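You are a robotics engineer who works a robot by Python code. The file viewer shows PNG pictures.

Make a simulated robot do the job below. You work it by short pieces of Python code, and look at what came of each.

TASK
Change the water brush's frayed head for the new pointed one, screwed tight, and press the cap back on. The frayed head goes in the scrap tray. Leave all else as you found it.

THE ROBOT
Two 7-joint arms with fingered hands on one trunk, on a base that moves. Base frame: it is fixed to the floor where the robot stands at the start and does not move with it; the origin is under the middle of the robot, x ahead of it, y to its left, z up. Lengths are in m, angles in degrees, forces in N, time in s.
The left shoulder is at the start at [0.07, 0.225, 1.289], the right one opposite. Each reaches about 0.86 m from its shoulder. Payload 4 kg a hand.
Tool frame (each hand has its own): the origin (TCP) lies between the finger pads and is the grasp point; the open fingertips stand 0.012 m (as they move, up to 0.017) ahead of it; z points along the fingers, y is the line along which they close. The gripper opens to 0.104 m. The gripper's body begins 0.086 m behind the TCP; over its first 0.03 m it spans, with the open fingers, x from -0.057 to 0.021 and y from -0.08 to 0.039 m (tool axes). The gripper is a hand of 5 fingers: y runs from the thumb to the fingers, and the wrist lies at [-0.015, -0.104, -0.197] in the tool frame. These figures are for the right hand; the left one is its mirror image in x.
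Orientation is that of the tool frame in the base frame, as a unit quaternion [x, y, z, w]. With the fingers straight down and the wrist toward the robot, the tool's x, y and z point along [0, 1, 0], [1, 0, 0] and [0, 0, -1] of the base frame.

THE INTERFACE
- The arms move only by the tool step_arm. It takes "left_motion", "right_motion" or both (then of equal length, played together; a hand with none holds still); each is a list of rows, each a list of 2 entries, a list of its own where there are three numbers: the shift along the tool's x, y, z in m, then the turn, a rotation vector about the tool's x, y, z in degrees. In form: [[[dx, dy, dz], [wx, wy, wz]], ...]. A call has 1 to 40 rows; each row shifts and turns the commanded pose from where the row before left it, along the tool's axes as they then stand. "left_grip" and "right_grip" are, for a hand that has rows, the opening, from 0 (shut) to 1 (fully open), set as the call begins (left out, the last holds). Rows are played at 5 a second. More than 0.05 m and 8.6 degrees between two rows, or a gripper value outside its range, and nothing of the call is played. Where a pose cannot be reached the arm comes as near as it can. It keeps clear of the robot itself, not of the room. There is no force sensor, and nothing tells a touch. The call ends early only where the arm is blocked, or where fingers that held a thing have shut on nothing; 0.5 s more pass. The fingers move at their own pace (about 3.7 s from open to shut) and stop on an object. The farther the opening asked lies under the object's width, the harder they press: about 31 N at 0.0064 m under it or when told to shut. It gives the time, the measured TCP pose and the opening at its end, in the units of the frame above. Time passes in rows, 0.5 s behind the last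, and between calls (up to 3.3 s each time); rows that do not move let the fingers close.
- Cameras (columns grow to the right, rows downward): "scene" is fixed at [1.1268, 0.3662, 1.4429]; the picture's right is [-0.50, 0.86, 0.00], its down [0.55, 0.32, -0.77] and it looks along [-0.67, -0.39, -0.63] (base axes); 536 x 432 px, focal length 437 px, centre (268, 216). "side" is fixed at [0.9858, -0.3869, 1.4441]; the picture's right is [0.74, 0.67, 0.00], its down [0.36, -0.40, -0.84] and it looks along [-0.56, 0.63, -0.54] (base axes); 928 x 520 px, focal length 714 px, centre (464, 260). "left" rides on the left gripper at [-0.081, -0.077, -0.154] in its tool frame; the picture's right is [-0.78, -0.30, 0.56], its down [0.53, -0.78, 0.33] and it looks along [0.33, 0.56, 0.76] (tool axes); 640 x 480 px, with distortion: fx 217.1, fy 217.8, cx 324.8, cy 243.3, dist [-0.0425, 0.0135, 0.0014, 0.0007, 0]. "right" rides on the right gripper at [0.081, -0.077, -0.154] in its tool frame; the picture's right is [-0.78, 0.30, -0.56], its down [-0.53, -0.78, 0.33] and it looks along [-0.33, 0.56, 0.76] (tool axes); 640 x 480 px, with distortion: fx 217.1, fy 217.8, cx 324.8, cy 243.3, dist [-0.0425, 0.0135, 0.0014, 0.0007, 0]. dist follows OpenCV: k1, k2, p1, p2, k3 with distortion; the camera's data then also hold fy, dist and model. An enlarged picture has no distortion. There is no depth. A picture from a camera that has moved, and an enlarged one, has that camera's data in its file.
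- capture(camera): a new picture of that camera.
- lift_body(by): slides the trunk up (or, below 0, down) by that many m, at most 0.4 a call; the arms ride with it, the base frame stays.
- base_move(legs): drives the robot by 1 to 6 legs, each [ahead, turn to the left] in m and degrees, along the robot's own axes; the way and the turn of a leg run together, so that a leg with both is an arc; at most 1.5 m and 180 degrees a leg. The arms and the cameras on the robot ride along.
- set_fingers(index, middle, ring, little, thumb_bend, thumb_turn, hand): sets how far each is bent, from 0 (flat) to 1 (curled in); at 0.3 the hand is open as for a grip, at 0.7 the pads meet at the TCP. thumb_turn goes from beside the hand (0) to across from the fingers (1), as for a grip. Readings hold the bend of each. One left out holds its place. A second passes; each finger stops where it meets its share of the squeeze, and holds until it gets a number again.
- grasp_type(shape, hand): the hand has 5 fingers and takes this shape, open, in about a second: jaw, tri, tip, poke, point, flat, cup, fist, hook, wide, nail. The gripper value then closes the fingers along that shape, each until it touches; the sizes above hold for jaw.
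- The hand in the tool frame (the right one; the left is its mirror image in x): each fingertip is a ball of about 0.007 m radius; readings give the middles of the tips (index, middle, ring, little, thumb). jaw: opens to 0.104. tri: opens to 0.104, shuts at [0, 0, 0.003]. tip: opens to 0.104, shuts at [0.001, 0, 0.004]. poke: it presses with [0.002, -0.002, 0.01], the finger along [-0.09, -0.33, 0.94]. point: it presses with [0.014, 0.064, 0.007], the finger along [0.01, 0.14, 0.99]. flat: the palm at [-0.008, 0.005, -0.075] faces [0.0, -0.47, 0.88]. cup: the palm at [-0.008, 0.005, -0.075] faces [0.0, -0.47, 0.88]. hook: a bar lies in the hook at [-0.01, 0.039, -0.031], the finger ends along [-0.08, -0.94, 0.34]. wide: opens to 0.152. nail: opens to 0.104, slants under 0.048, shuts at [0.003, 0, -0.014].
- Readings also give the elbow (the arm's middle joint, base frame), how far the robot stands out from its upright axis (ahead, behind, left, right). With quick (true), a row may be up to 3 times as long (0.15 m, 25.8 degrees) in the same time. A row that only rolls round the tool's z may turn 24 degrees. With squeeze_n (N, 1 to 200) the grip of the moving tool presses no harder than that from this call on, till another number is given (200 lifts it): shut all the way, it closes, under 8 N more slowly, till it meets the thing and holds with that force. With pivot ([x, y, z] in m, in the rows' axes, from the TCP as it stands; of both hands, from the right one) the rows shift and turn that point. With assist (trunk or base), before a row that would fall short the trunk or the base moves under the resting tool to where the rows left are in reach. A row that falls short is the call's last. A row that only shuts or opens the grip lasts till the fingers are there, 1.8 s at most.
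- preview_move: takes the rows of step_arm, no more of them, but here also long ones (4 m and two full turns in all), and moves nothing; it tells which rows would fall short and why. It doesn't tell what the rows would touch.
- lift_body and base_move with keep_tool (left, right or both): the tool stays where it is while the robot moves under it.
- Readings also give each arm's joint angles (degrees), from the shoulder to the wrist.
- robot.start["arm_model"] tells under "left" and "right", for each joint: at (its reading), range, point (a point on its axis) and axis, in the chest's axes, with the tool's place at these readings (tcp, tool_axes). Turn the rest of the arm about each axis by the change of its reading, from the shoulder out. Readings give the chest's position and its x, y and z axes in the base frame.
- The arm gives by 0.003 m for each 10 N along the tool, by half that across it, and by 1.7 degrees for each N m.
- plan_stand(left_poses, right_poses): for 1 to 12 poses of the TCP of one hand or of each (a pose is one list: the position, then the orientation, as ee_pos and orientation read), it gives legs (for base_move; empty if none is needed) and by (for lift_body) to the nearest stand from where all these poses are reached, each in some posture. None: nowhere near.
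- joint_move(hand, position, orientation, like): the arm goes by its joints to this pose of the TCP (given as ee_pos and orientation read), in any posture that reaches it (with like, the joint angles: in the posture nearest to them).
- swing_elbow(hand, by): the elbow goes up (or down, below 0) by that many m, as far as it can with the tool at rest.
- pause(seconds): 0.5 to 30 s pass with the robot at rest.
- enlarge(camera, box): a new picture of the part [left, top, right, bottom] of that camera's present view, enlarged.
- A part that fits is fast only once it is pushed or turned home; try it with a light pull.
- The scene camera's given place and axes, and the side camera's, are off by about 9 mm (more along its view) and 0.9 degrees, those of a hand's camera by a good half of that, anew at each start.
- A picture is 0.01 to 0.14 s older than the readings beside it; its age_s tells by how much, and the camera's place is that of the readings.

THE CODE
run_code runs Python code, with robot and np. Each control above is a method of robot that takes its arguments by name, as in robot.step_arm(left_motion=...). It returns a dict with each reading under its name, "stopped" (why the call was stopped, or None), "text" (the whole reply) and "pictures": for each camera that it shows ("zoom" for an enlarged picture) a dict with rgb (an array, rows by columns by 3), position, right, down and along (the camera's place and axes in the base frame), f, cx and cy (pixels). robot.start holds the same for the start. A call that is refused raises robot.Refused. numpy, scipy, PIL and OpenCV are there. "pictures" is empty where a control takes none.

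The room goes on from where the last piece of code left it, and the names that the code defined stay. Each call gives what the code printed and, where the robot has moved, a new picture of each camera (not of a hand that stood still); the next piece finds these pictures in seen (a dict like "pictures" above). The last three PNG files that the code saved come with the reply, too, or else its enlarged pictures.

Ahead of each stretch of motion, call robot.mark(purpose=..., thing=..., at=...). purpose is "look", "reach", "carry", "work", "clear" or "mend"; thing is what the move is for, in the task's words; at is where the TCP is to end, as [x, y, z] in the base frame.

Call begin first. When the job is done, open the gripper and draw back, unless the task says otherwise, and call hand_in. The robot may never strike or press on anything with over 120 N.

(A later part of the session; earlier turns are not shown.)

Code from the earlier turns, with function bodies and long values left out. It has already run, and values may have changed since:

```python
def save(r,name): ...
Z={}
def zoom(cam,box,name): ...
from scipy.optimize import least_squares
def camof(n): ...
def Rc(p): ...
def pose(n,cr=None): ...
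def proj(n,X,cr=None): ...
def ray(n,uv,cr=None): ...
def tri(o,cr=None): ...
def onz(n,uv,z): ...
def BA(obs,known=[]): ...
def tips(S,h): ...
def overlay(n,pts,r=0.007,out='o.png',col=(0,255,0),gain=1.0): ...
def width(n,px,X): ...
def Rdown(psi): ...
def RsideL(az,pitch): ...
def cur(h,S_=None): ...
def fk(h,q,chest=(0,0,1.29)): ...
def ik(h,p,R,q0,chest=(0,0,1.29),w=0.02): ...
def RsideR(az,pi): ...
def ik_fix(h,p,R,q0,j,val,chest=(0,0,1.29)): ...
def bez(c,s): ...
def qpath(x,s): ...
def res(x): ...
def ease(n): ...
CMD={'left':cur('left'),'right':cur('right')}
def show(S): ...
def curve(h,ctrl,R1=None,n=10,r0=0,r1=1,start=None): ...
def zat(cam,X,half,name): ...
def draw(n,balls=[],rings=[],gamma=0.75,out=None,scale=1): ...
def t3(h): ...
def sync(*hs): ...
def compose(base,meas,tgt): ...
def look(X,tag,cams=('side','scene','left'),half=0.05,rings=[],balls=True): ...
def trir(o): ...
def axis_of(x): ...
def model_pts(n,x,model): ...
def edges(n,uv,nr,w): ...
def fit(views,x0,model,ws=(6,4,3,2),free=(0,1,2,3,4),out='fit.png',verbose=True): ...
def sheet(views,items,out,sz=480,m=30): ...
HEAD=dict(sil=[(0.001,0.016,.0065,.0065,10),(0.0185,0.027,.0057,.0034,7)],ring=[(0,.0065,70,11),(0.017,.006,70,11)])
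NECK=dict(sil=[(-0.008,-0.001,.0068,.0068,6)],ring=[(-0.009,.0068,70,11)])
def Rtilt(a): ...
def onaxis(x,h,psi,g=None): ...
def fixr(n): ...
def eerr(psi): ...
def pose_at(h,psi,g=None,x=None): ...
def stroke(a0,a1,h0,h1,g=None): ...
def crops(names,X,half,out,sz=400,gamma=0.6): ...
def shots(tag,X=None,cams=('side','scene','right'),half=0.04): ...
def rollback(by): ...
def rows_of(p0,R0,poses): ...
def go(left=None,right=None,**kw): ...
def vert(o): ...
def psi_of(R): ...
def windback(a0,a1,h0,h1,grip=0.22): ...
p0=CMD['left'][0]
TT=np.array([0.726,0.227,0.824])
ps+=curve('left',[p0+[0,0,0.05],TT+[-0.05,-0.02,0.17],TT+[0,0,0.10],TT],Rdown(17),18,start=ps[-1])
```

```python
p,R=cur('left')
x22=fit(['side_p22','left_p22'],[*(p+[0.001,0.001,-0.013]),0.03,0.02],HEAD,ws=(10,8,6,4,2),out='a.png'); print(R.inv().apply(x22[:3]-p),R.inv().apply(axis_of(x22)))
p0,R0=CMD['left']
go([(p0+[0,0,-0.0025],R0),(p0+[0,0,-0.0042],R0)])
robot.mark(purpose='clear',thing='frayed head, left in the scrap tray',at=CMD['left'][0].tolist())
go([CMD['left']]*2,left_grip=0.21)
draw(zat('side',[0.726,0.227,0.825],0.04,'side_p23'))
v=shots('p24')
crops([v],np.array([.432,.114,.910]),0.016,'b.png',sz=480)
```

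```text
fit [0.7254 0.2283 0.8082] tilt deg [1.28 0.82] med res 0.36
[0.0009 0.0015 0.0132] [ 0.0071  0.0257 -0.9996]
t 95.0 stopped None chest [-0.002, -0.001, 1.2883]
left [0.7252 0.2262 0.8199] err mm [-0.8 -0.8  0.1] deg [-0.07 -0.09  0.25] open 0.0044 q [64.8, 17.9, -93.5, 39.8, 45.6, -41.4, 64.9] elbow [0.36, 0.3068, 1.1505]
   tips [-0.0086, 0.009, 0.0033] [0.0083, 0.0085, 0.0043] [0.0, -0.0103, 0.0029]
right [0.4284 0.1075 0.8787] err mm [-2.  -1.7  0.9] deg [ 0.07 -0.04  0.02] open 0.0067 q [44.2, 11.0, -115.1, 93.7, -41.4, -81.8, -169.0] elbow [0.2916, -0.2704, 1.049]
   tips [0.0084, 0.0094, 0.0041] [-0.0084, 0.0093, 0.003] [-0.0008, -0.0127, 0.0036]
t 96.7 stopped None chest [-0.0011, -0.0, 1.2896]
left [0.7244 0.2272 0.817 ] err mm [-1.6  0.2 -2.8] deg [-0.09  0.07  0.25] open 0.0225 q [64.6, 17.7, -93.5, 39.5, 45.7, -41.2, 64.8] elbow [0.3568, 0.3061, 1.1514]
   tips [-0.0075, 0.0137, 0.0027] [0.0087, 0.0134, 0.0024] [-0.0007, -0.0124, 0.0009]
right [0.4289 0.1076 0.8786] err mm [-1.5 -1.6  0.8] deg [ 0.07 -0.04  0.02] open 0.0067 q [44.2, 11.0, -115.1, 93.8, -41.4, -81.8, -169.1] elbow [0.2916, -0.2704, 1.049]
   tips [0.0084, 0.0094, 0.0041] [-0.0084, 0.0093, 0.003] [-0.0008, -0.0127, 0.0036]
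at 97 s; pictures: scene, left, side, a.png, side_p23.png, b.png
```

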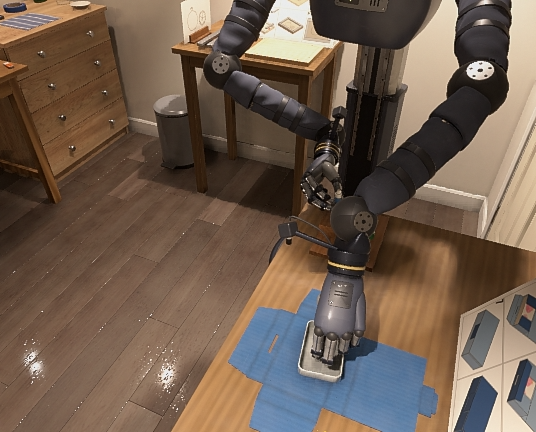

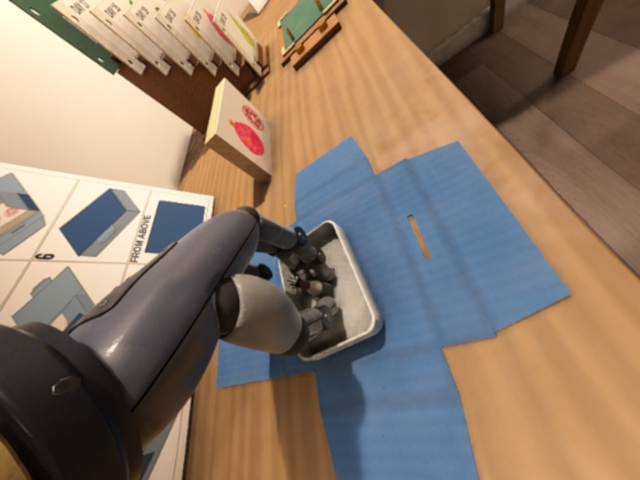

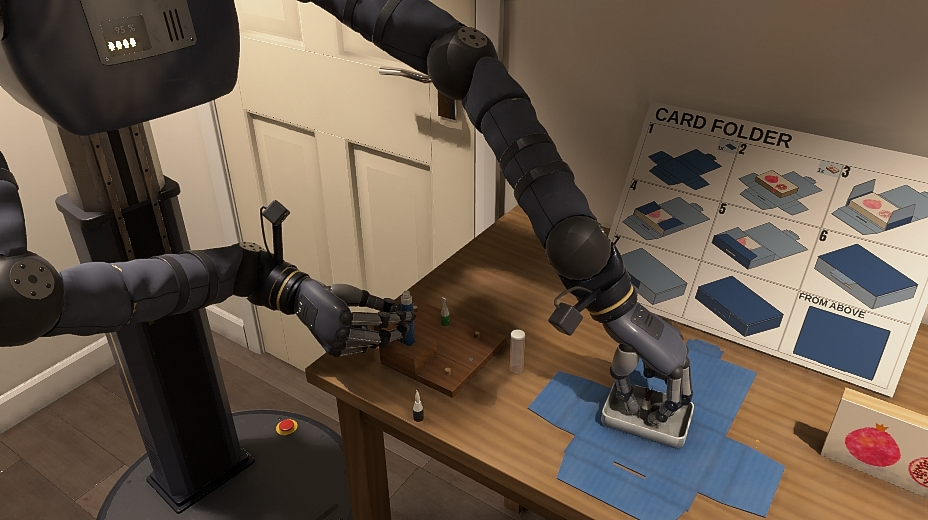

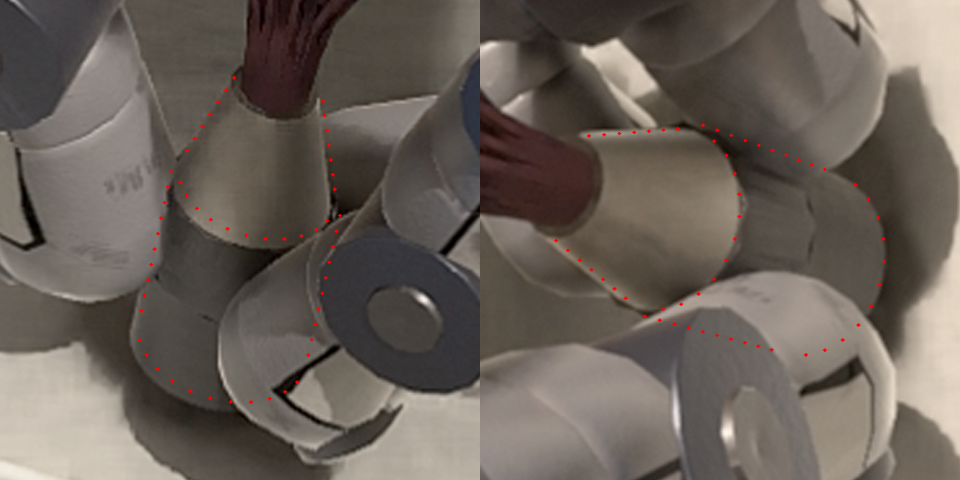

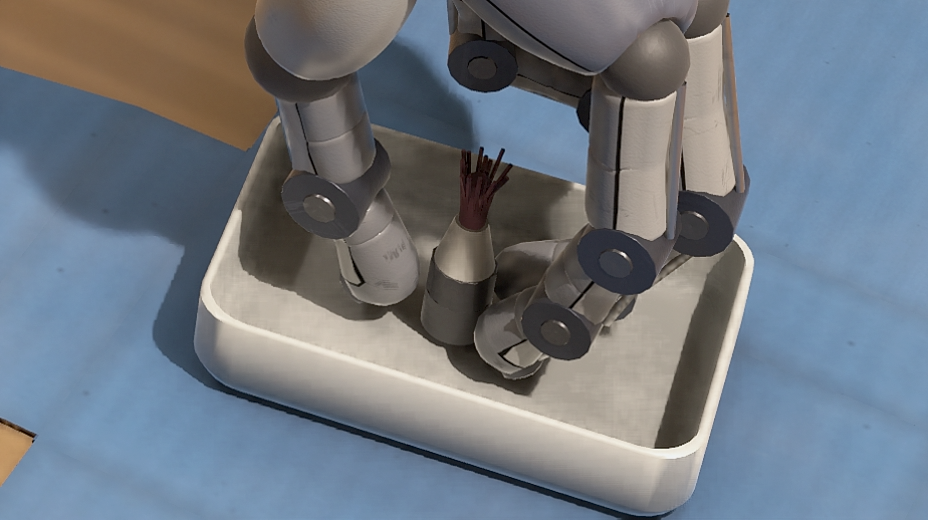

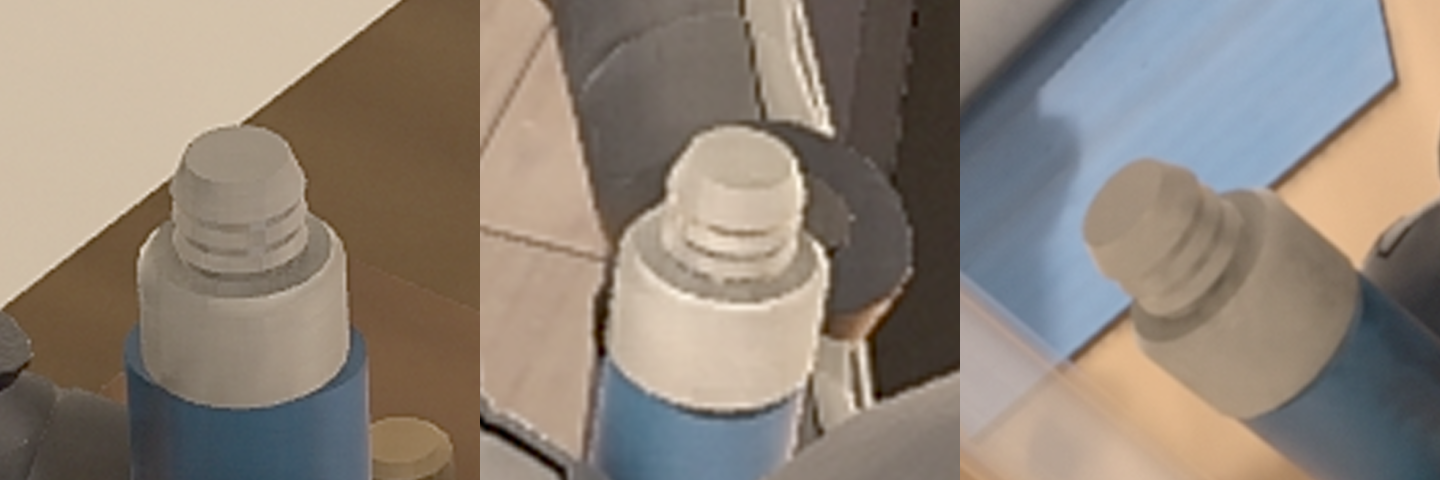

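```python
xn=np.array([.5161,.0455,.8012,0,0]); G=np.array([0.0003,0.0012,0.0035])
PSN=-72
pN,RN=onaxis(xn,0.0125,PSN)
p0=CMD['left'][0]
ps=curve('left',[p0+[0,0,0.055]],None,4)
ps+=curve('left',[p0+[0,0,0.12],pN+[0,0,0.14],pN+[0,0,0.052]],RN,17,start=ps[-1])
ps+=[(pN+[0,0,dz],RN) for dz in (.039,.027,.016,.007,0)]
robot.mark(purpose='reach',thing='new pointed head',at=pN.tolist())
go(ps,left_grip=0.23)
look([*xn[:2],0.825],'p25',cams=('side','scene','left'),half=0.04)
p,R=cur('left'); print('collar in tool',R.inv().apply(xn[:3]+[0,0,.01]-p))
```

```text
t 102.4 stopped None chest [-0.0, -0.0013, 1.2902]
left [0.5143 0.0482 0.817 ] err mm [-1.1  1.7 -0.2] deg [-0.3   0.42  0.06] open 0.0238 q [66.8, 29.6, -105.3, 80.6, 91.7, -26.3, -28.3] elbow [0.3405, 0.3681, 1.1679]
   tips [-0.0094, 0.019, 0.0041] [0.009, 0.0192, 0.0047] [-0.0005, -0.0198, 0.0022]
right [0.4296 0.1076 0.8789] err mm [-0.8 -1.6  1.1] deg [ 0.07 -0.04  0.02] open 0.0067 q [44.2, 11.0, -115.1, 93.7, -41.4, -81.8, -169.0] elbow [0.2916, -0.2704, 1.049]
   tips [0.0084, 0.0094, 0.0041] [-0.0084, 0.0093, 0.003] [-0.0008, -0.0127, 0.0036]
collar in tool [0.0009 0.0031 0.0058]
at 102 s; pictures: scene, left, side, side_p25.png, scene_p25.png, left_p25.png
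```

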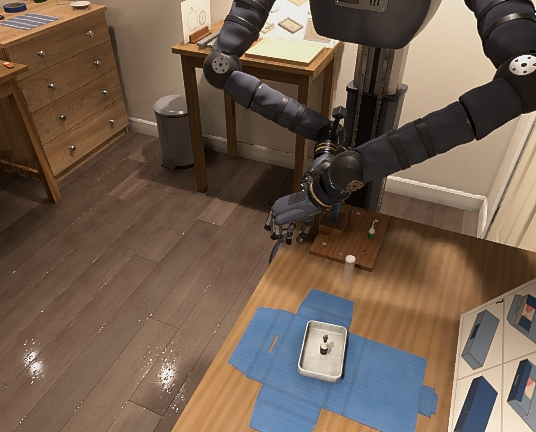

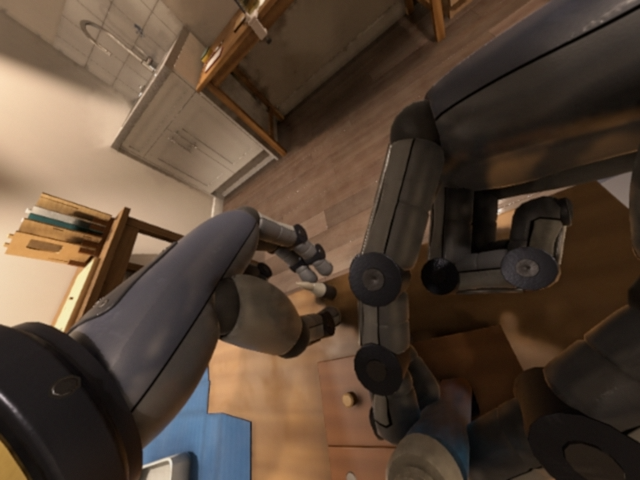

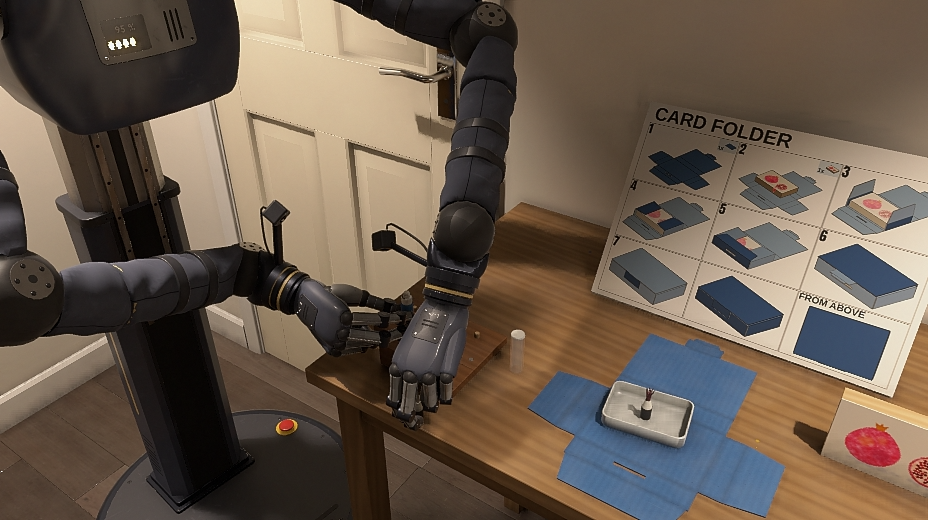

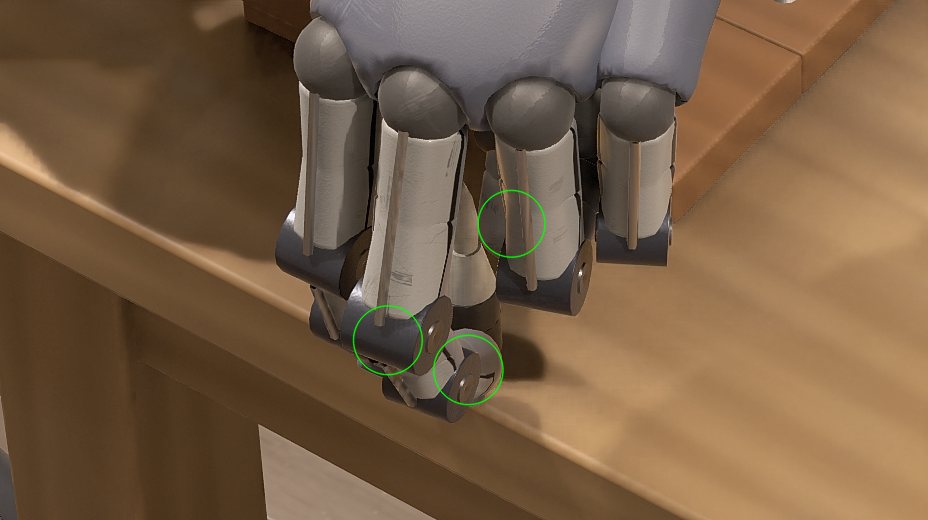

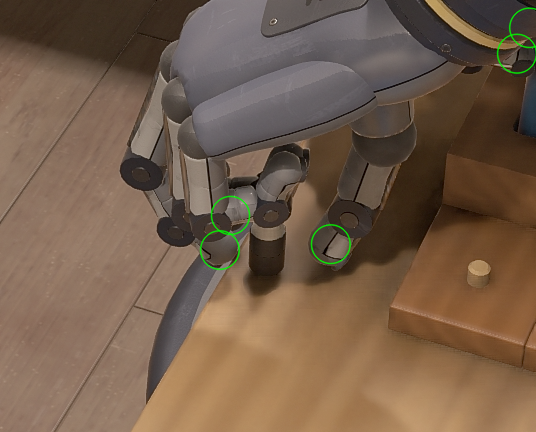

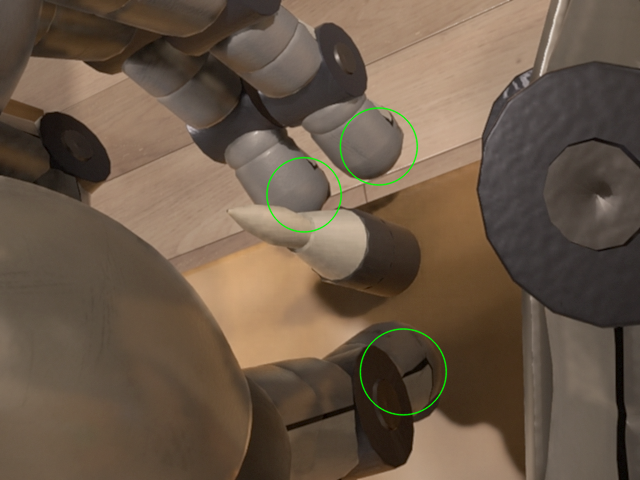

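```python
p0,R0=CMD['left']; p1=p0+R0.apply([0.0007,0.0018,0.0020])
go([(p1,R0)]*2,left_grip=0.17)
look([*xn[:2],0.825],'p26',cams=('side','scene','left'),half=0.04)
p,R=cur('left'); print('collar in tool',R.inv().apply(xn[:3]+[0,0,.01]-p))
```

```text
t 103.2 stopped None chest [-0.0001, -0.0012, 1.2902]
left [0.515  0.0443 0.8131] err mm [-1.7 -0.8 -2.1] deg [-0.3   0.42  0.06] open 0.018 q [66.5, 29.2, -105.3, 80.1, 91.6, -26.2, -28.3] elbow [0.3412, 0.3665, 1.1671]
   tips [-0.0091, 0.0138, 0.0033] [0.0091, 0.0141, 0.0034] [-0.0003, -0.0103, 0.0012]
right [0.4296 0.1076 0.8789] err mm [-0.8 -1.6  1.1] deg [ 0.07 -0.04  0.02] open 0.0067 q [44.2, 11.0, -115.1, 93.7, -41.4, -81.8, -169.0] elbow [0.2916, -0.2704, 1.049]
   tips [0.0084, 0.0094, 0.0041] [-0.0084, 0.0093, 0.003] [-0.0008, -0.0127, 0.0036]
collar in tool [ 0.0014 -0.0008  0.0019]
at 103 s; pictures: scene, left, side, side_p26.png, scene_p26.png, left_p26.png
```

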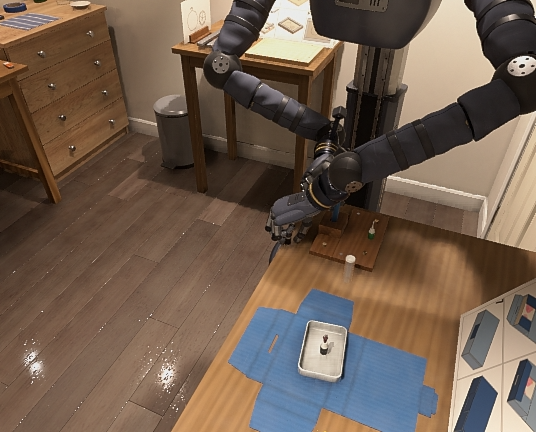

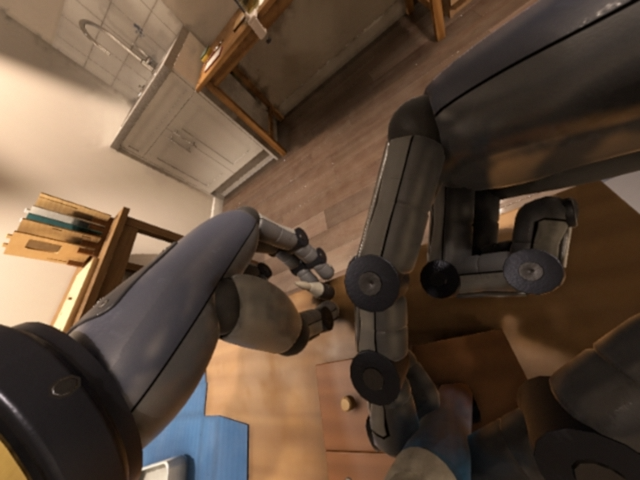

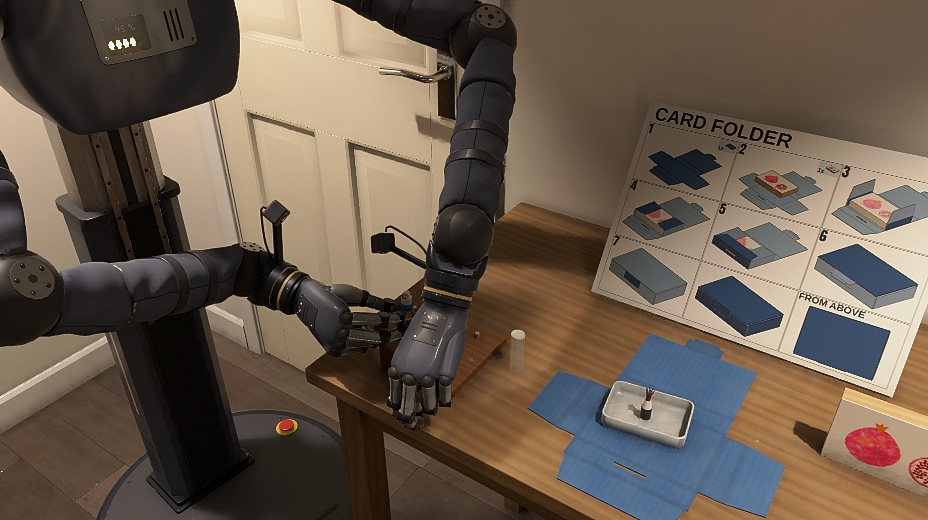

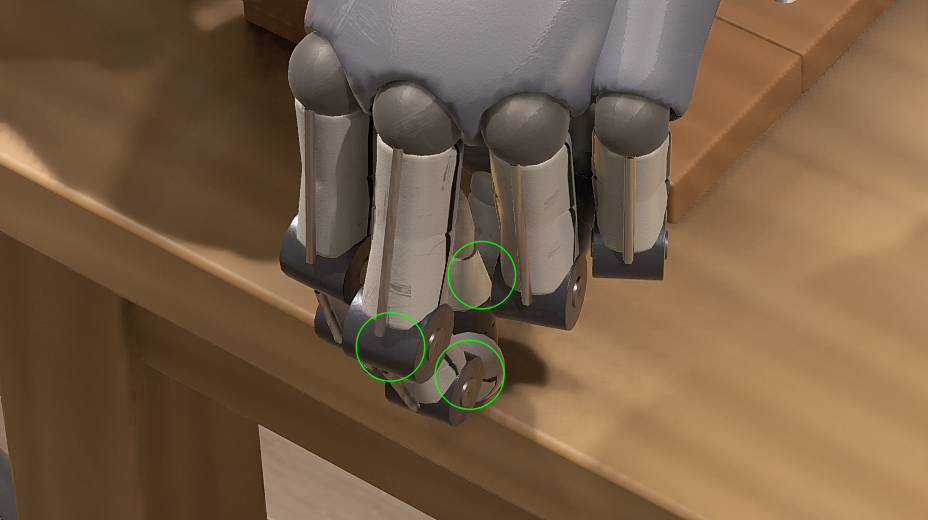

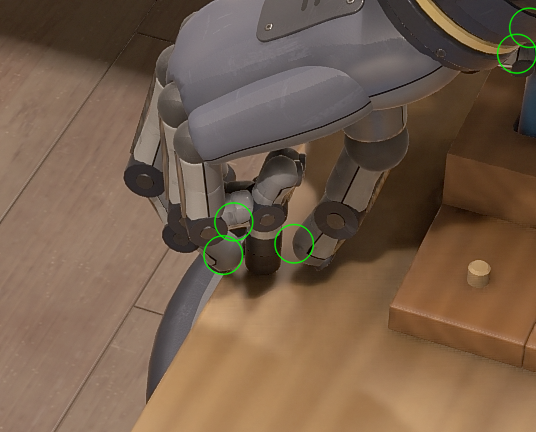

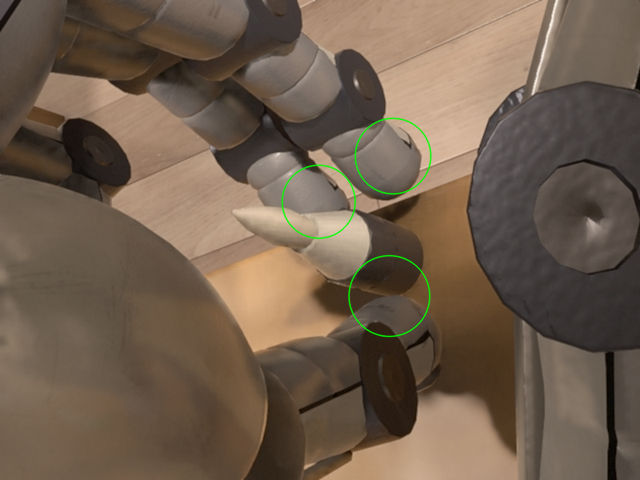

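```python
go([CMD['left']]*5,left_grip=0,squeeze_n=6)
look([*xn[:2],0.825],'p27',cams=('side','scene','left'),half=0.04)
```

```text
t 105.2 stopped None chest [-0.0001, -0.0012, 1.2902]
left [0.5151 0.0443 0.8132] err mm [-1.6 -0.8 -2. ] deg [-0.3   0.42  0.06] open 0.0055 q [66.5, 29.2, -105.3, 80.1, 91.6, -26.2, -28.4] elbow [0.3416, 0.3693, 1.1663]
   tips [-0.0091, 0.0061, 0.004] [0.0088, 0.0109, 0.0044] [-0.0003, -0.0109, 0.0024]
right [0.4296 0.1076 0.8789] err mm [-0.8 -1.6  1.1] deg [ 0.07 -0.04  0.02] open 0.0067 q [44.2, 11.0, -115.1, 93.7, -41.4, -81.8, -169.0] elbow [0.2916, -0.2704, 1.049]
   tips [0.0084, 0.0094, 0.0041] [-0.0084, 0.0093, 0.003] [-0.0008, -0.0127, 0.0036]
at 105 s; pictures: scene, left, side, side_p27.png, scene_p27.png, left_p27.png
```

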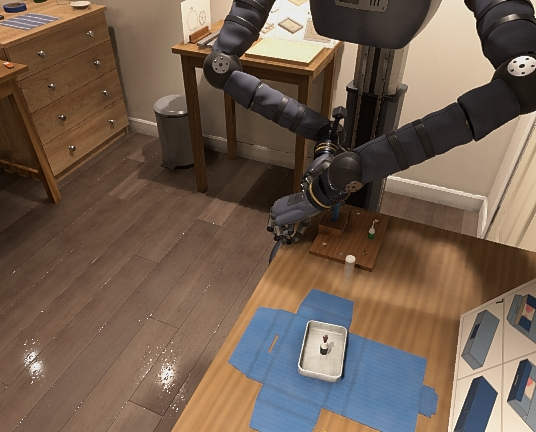

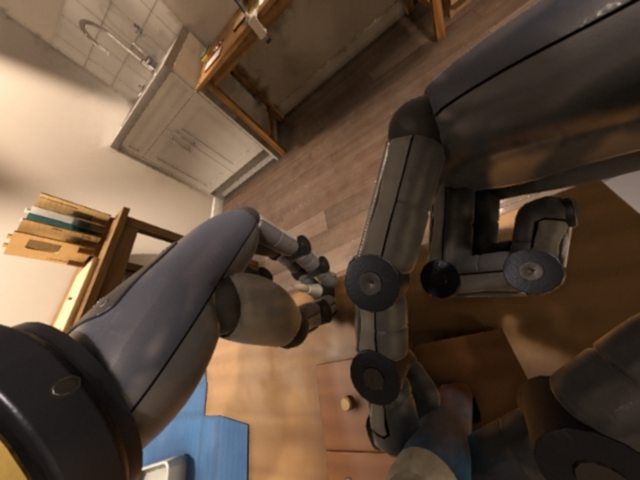

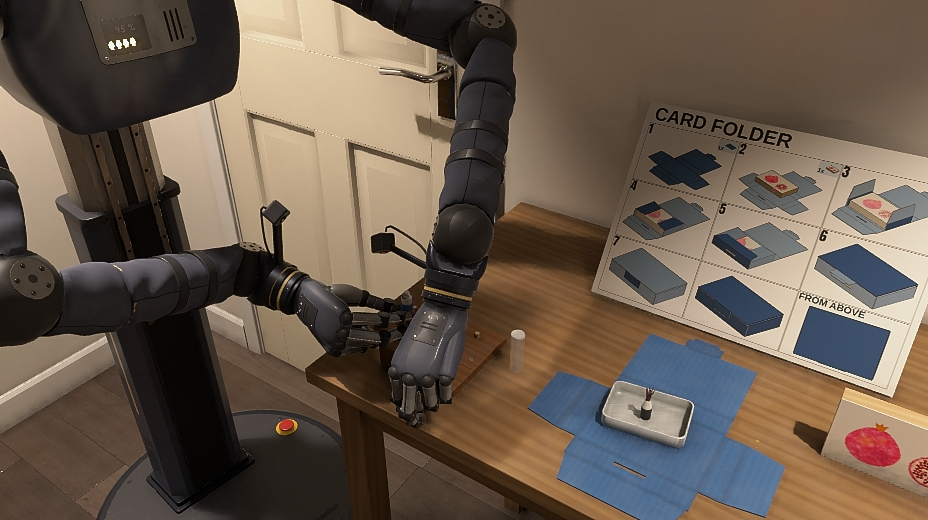

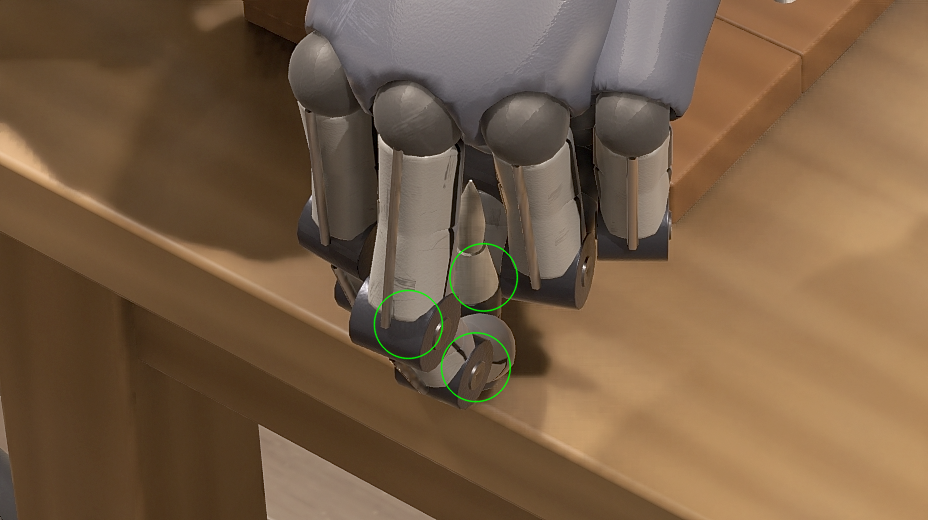

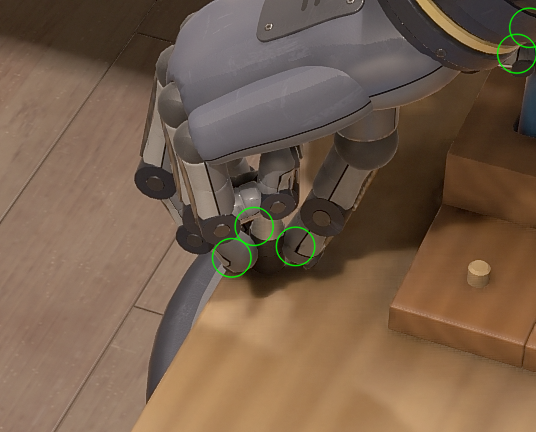

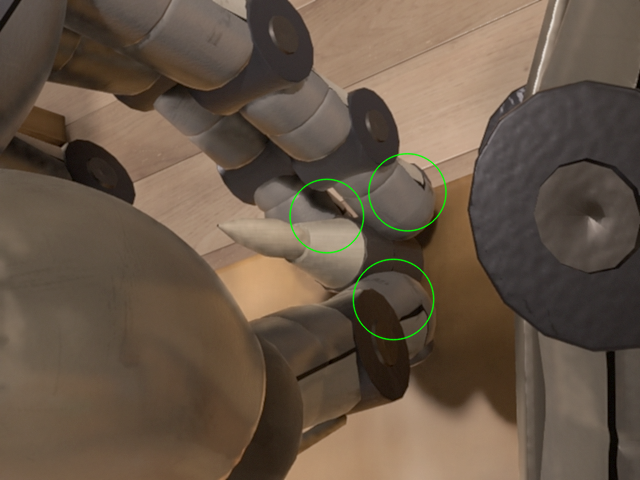

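```python
NK=dict(sil=[(-0.008,-0.002,.0069,.0069,6),(0.001,0.004,.0044,.0044,3)],ring=[(-0.009,.0069,70,11),(0.008,.0035,170,15)])
nk=fit(['side_p24','scene_p24'],[.432,.1145,.9095,0,0.02],NK,ws=(6,4,2),free=(0,1,2),out='a.png')
xb=nk.copy()
pE,RE=onaxis(xb,0.0245,42,g=np.array([0.002,0.001,0.0035]))
p0=CMD['left'][0]
ps=curve('left',[p0+[0,0,0.07]],None,6)
ps+=curve('left',[p0+[0,0,0.16],pE+[0,0,0.05],pE],RE,19,start=ps[-1])
print(np.linalg.norm(np.array(rows_of(*CMD['left'],ps)),axis=2).max(0)); print(np.array([p for p,_ in ps]).round(3)[::2])
robot.mark(purpose='carry',thing='new pointed head, onto the barrel thread',at=(pE-[0,0,0.011]).tolist())
go(ps)
v=shots('p28',cams=('side','scene','right','left'))
crops([v[:2],v[2:]],np.array([.432,.115,.935]),0.035,'b.png',sz=520)
```

```text
fit [0.4316 0.1145 0.9096] tilt deg [0.   1.15] med res 0.26
[0.0143 7.4961]
[[0.517 0.045 0.824]
 [0.517 0.045 0.85 ]
 [0.517 0.045 0.877]
 [0.516 0.045 0.893]
 [0.514 0.047 0.913]
 [0.506 0.053 0.933]
 [0.494 0.063 0.95 ]
 [0.479 0.076 0.962]
 [0.462 0.089 0.967]
 [0.448 0.1   0.964]
 [0.438 0.108 0.957]
 [0.433 0.112 0.947]
 [0.432 0.113 0.938]]
t 110.7 stopped None chest [-0.0, -0.0013, 1.2905]
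left [0.4319 0.1128 0.9366] err mm [-0.3 -0.1 -1. ] deg [ 0.16  0.31 -0.16] open 0.0059 q [61.2, 29.1, -90.6, 119.6, 32.4, -113.0, 126.9] elbow [0.332, 0.3663, 1.148]
   tips [-0.0091, 0.0061, 0.004] [0.0088, 0.0109, 0.0044] [-0.0003, -0.0109, 0.0024]
right [0.4298 0.1075 0.8789] err mm [-0.6 -1.7  1.1] deg [ 0.07 -0.04  0.02] open 0.0067 q [44.2, 11.0, -115.1, 93.6, -41.4, -81.8, -169.0] elbow [0.2918, -0.2699, 1.0511]
   tips [0.0084, 0.0094, 0.0041] [-0.0084, 0.0093, 0.003] [-0.0008, -0.0127, 0.0036]
at 111 s; pictures: scene, left, side, a.png, b.png
```

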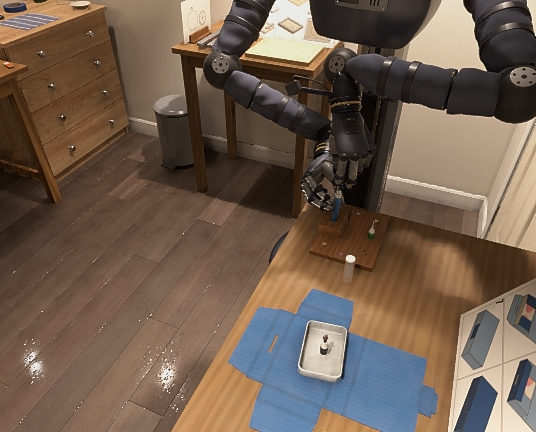

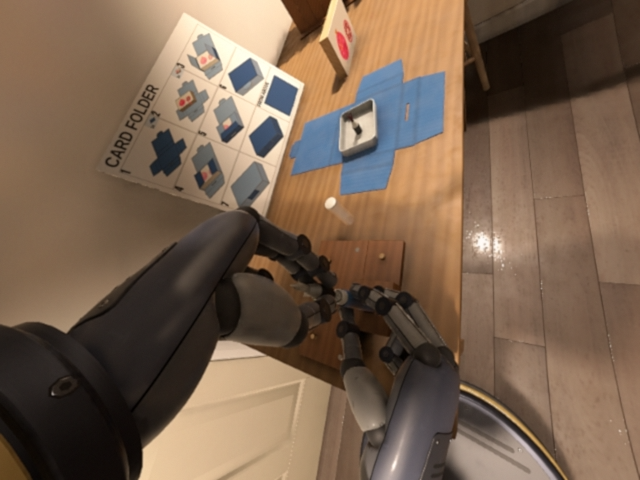

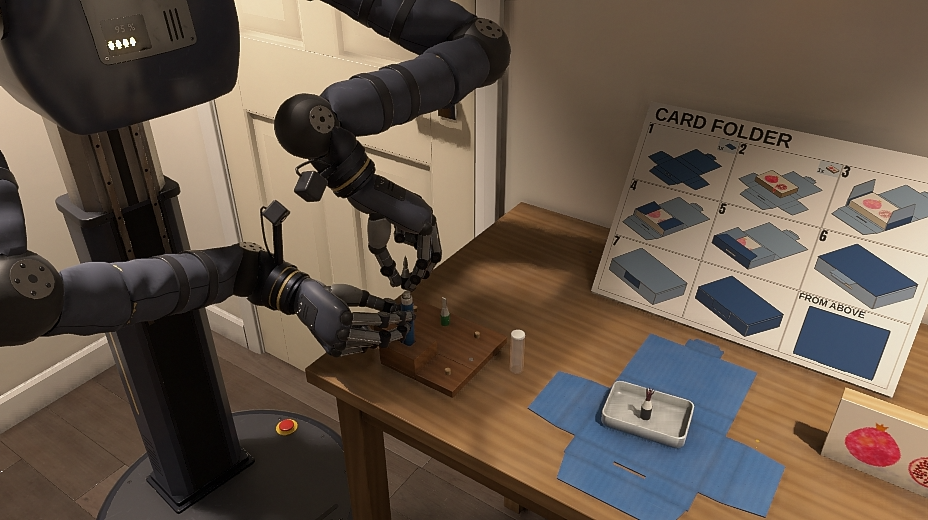

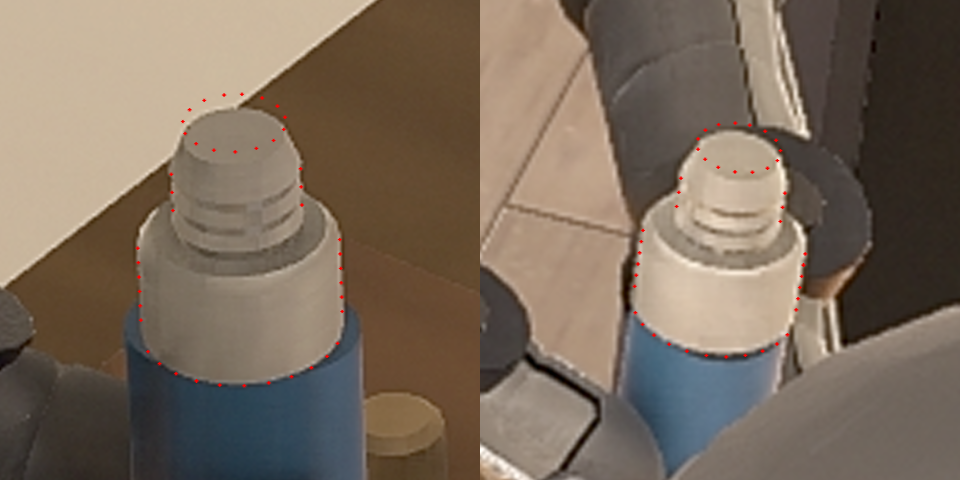

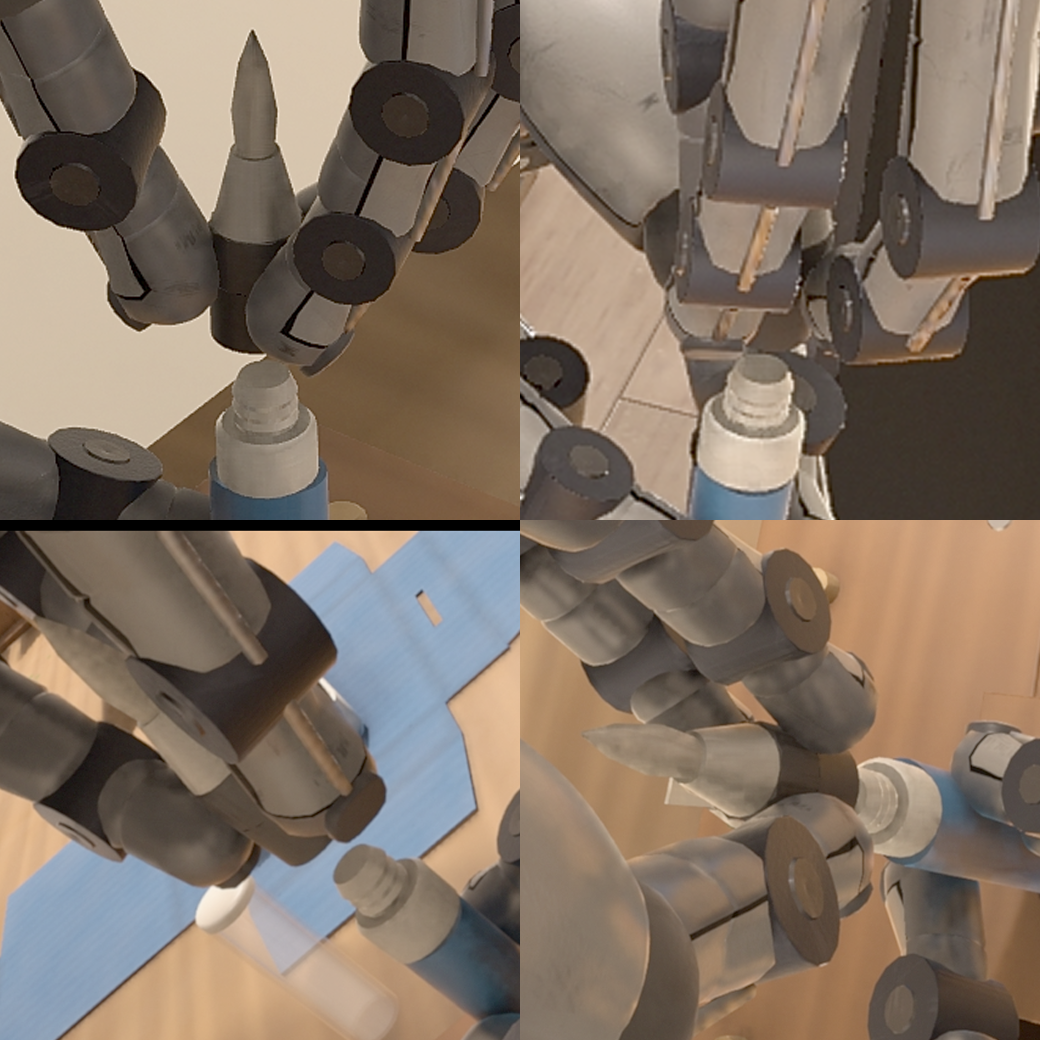

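```python
NK=dict(sil=[(-0.008,-0.002,.0069,.0069,6),(0.001,0.004,.0044,.0044,3)],ring=[(-0.009,.0069,70,11),(0.007,.0035,170,15)])
def uncrop(n,X,half,sz,q):
    t,R=pose(n); c=proj(n,X); hf=Z[n]['f']*half/((X-t)@R[:,2]); sc=sz/(2*hf); return (np.array(q,float)+0.5)/sc+c-hf
def register(n,x,model,ws=(10,8,6,4,2)):
    Z[n]=dict(Z[n]); t,R=pose(n); v=x[:3]-t; v/=np.linalg.norm(v); e1=np.cross(v,[0,0,1.]); e1/=np.linalg.norm(e1); e2=np.cross(v,e1); base=np.array(Z[n]['position']); y=np.zeros(2)
    for w in ws:
        uv,nr=model_pts(n,x,model); e,wt=edges(n,uv,nr,w)
        def res(y):
            Z[n]['position']=base+y[0]*e1+y[1]*e2; return ((model_pts(n,x,model)[0]-e)*nr).sum(1)*wt
        y=least_squares(res,y,loss='cauchy',x_scale=1e-3).x; res(y)
    print('registered',n,y*1000)
nk=fit(['side_p28','scene_p28'],nk,NK,ws=(6,4,2),free=(0,1,2),out=None)
register('right_p28',nk,NK); register('left_p28',nk,NECK)
Xc=np.array([.432,.115,.935])
Zk={n:Z[n] for n in ('right_p28','left_p28')}
sheet(['side_p28','scene_p28','right_p28','left_p28'],[(nk,NK)],'a.png',sz=380)
for n in ('side_p28','right_p28'): draw(n,scale=1.5)
```

```text
fit [0.4321 0.1144 0.9097] tilt deg [0.   1.15] med res 0.28
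registered right_p28 [ 0.971  -0.3757]
registered left_p28 [-0.2649  0.7935]
at 111 s; pictures: a.png, side_p28.png, right_p28.png
```

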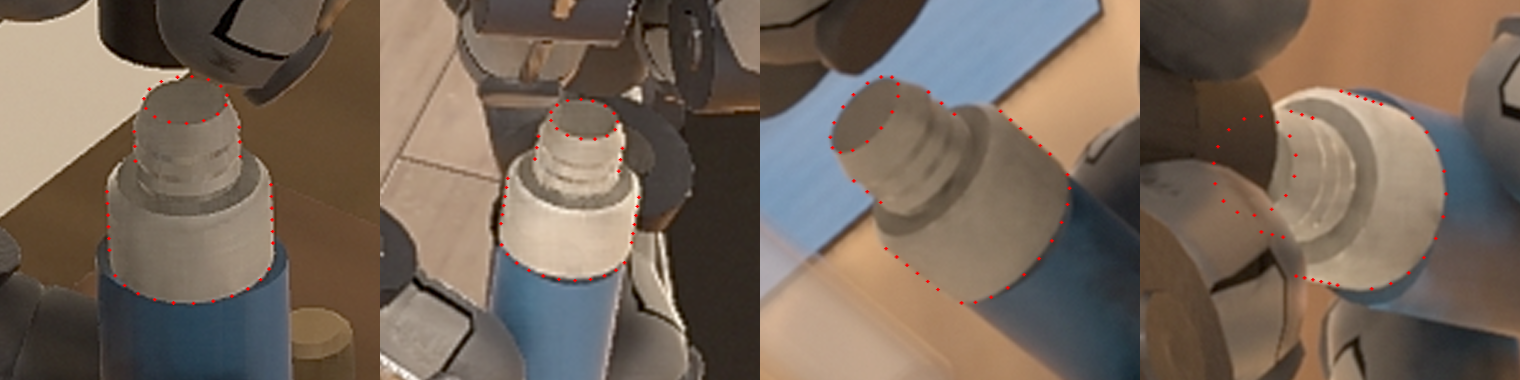

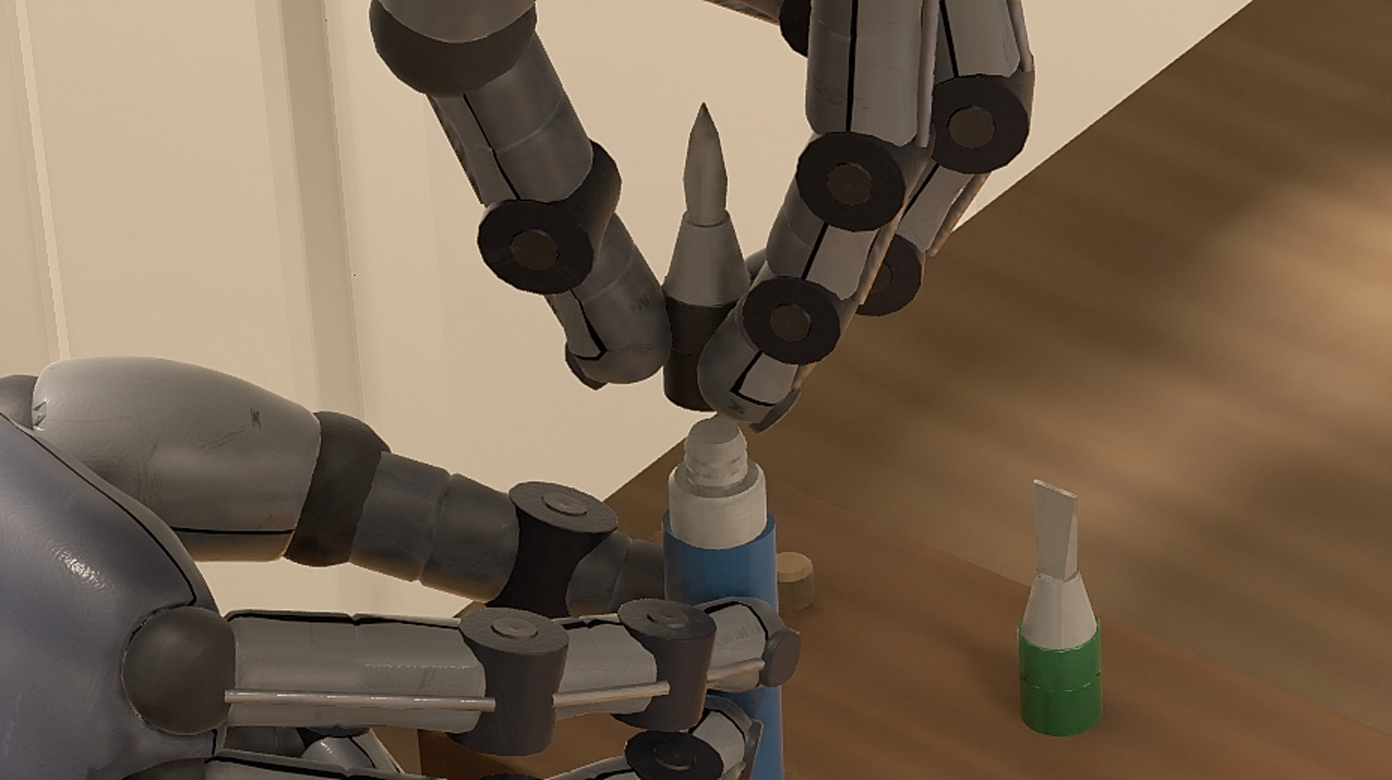

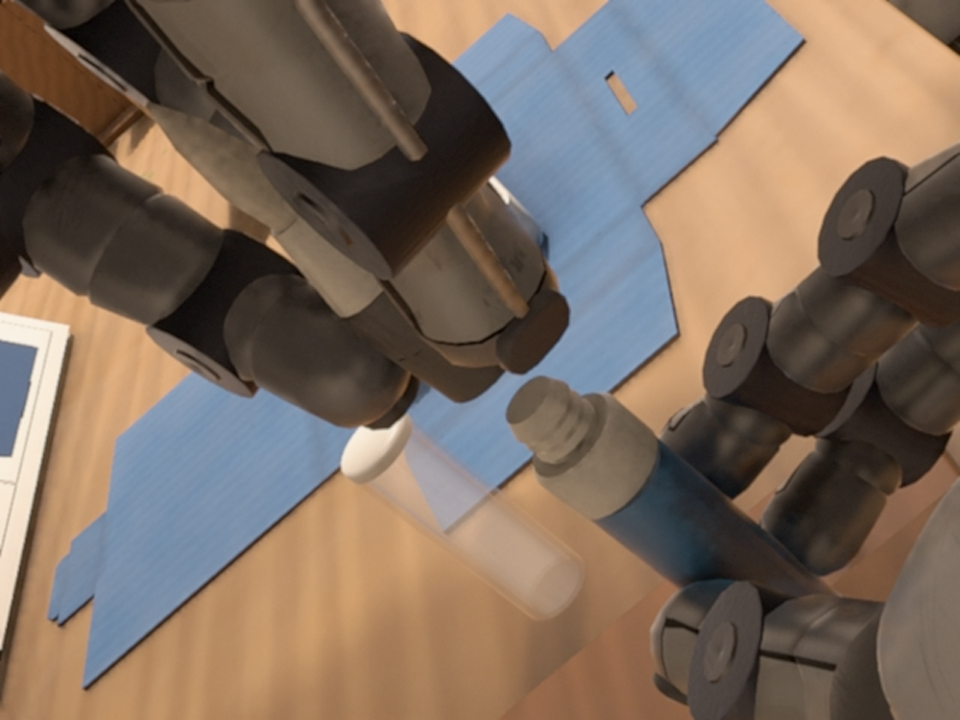

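```python
tipX=trir(dict(side_p28=(703/1.5,102/1.5),right_p28=(148/1.5,103/1.5)))
HEADT=dict(sil=HEAD['sil']+[(0.043,0.0455,.0014,.0004,3)],ring=HEAD['ring'])
b0=np.array([.4305,.1140,.9245]); d=tipX-b0
x28=fit(['side_p28','right_p28','left_p28'],[*b0,d[0]/d[2],d[1]/d[2]],HEADT,ws=(6,5,4,2),out='a.png')
print('tip from fit',x28[:3]+axis_of(x28)*0.0464)
p,R=cur('left'); print('bottom in tool',R.inv().apply(x28[:3]-p),'axis in tool',R.inv().apply(axis_of(x28)))
```

```text
[0.4312 0.1166 0.9706] {'side_p28': [0.0, -0.1], 'right_p28': [0.2, 0.0]}
fit [0.4323 0.114  0.9246] tilt deg [-1.54  3.37] med res 0.33
tip from fit [0.4311 0.1168 0.9709]
bottom in tool [0.0007 0.0013 0.012 ] axis in tool [ 0.0524  0.0035 -0.9986]
at 111 s; pictures: a.png
```

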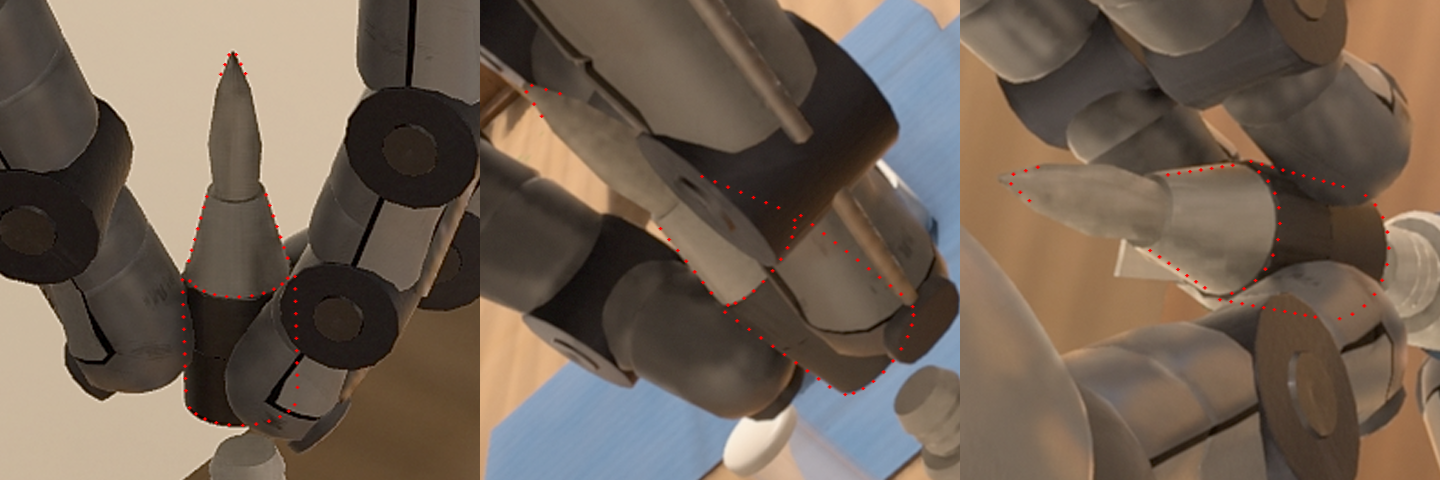

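```python
xb=np.array([*nk[:3],0,np.radians(1.3)])
def set_held(x):
    global HP,HR
    p,R=CMD['left']; HP=R.inv().apply(x[:3]-p); HR=R.inv()*(Rtilt(axis_of(x))*Rdown(psi_of(R)))
def held_at(gap,psi,dx=np.zeros(3)):
    a=axis_of(xb); R=Rtilt(a)*Rdown(psi)*HR.inv(); return xb[:3]+a*gap-R.apply(HP)+dx,R
set_held(x28)
go([held_at(g,42) for g in (.013,.010,.008,.0065)])
def measure_head(tag,gap,model=HEADT):
    global nk
    v=shots(tag,cams=('side','scene','right','left'))
    nk=fit(v[:2],nk,NK if gap>.006 else NECK,ws=(6,4,2),free=(0,1,2),out=None)
    register(v[2],nk,NECK); register(v[3],nk,NECK)
    x=fit([v[0],v[2],v[3]],[*(nk[:3]+axis_of(xb)*gap),*xb[3:]],model,ws=(8,6,4,2),out=None)
    sheet([v[0],v[2],v[3]],[(x,model),(nk,NECK)],'a.png')
    d=x[:3]-nk[:3]; g=d@axis_of(xb); print('gap mm',round(g*1000,2),'lateral mm',((d-g*axis_of(xb))*1000).round(2)); return x
x29=measure_head('p29',.0065)
```

```text
t 111.9 stopped None chest [-0.0001, -0.0003, 1.2902]
left [0.432  0.1138 0.9295] err mm [-0.3  0.9  0.3] deg [-0.03  0.45 -0.16] open 0.0059 q [67.4, 27.5, -97.8, 117.4, 38.4, -110.1, 130.8] elbow [0.3473, 0.3582, 1.1697]
   tips [-0.0091, 0.0061, 0.004] [0.0088, 0.0109, 0.0044] [-0.0003, -0.0109, 0.0024]
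right [0.4294 0.1075 0.8789] err mm [-1.  -1.7  1.1] deg [ 0.07 -0.04  0.02] open 0.0067 q [44.2, 11.0, -115.1, 93.8, -41.4, -81.8, -169.0] elbow [0.2918, -0.2693, 1.0478]
   tips [0.0084, 0.0094, 0.0041] [-0.0084, 0.0093, 0.003] [-0.0008, -0.0127, 0.0036]
fit [0.4316 0.1145 0.9097] tilt deg [0.   1.15] med res 0.16
registered right_p29 [ 0.6824 -0.1149]
registered left_p29 [-0.0541  0.9611]
fit [0.4321 0.1159 0.9165] tilt deg [-0.16  1.62] med res 0.3
gap mm 6.79 lateral mm [ 0.54  1.29 -0.03]
at 112 s; pictures: scene, left, side, a.png
```

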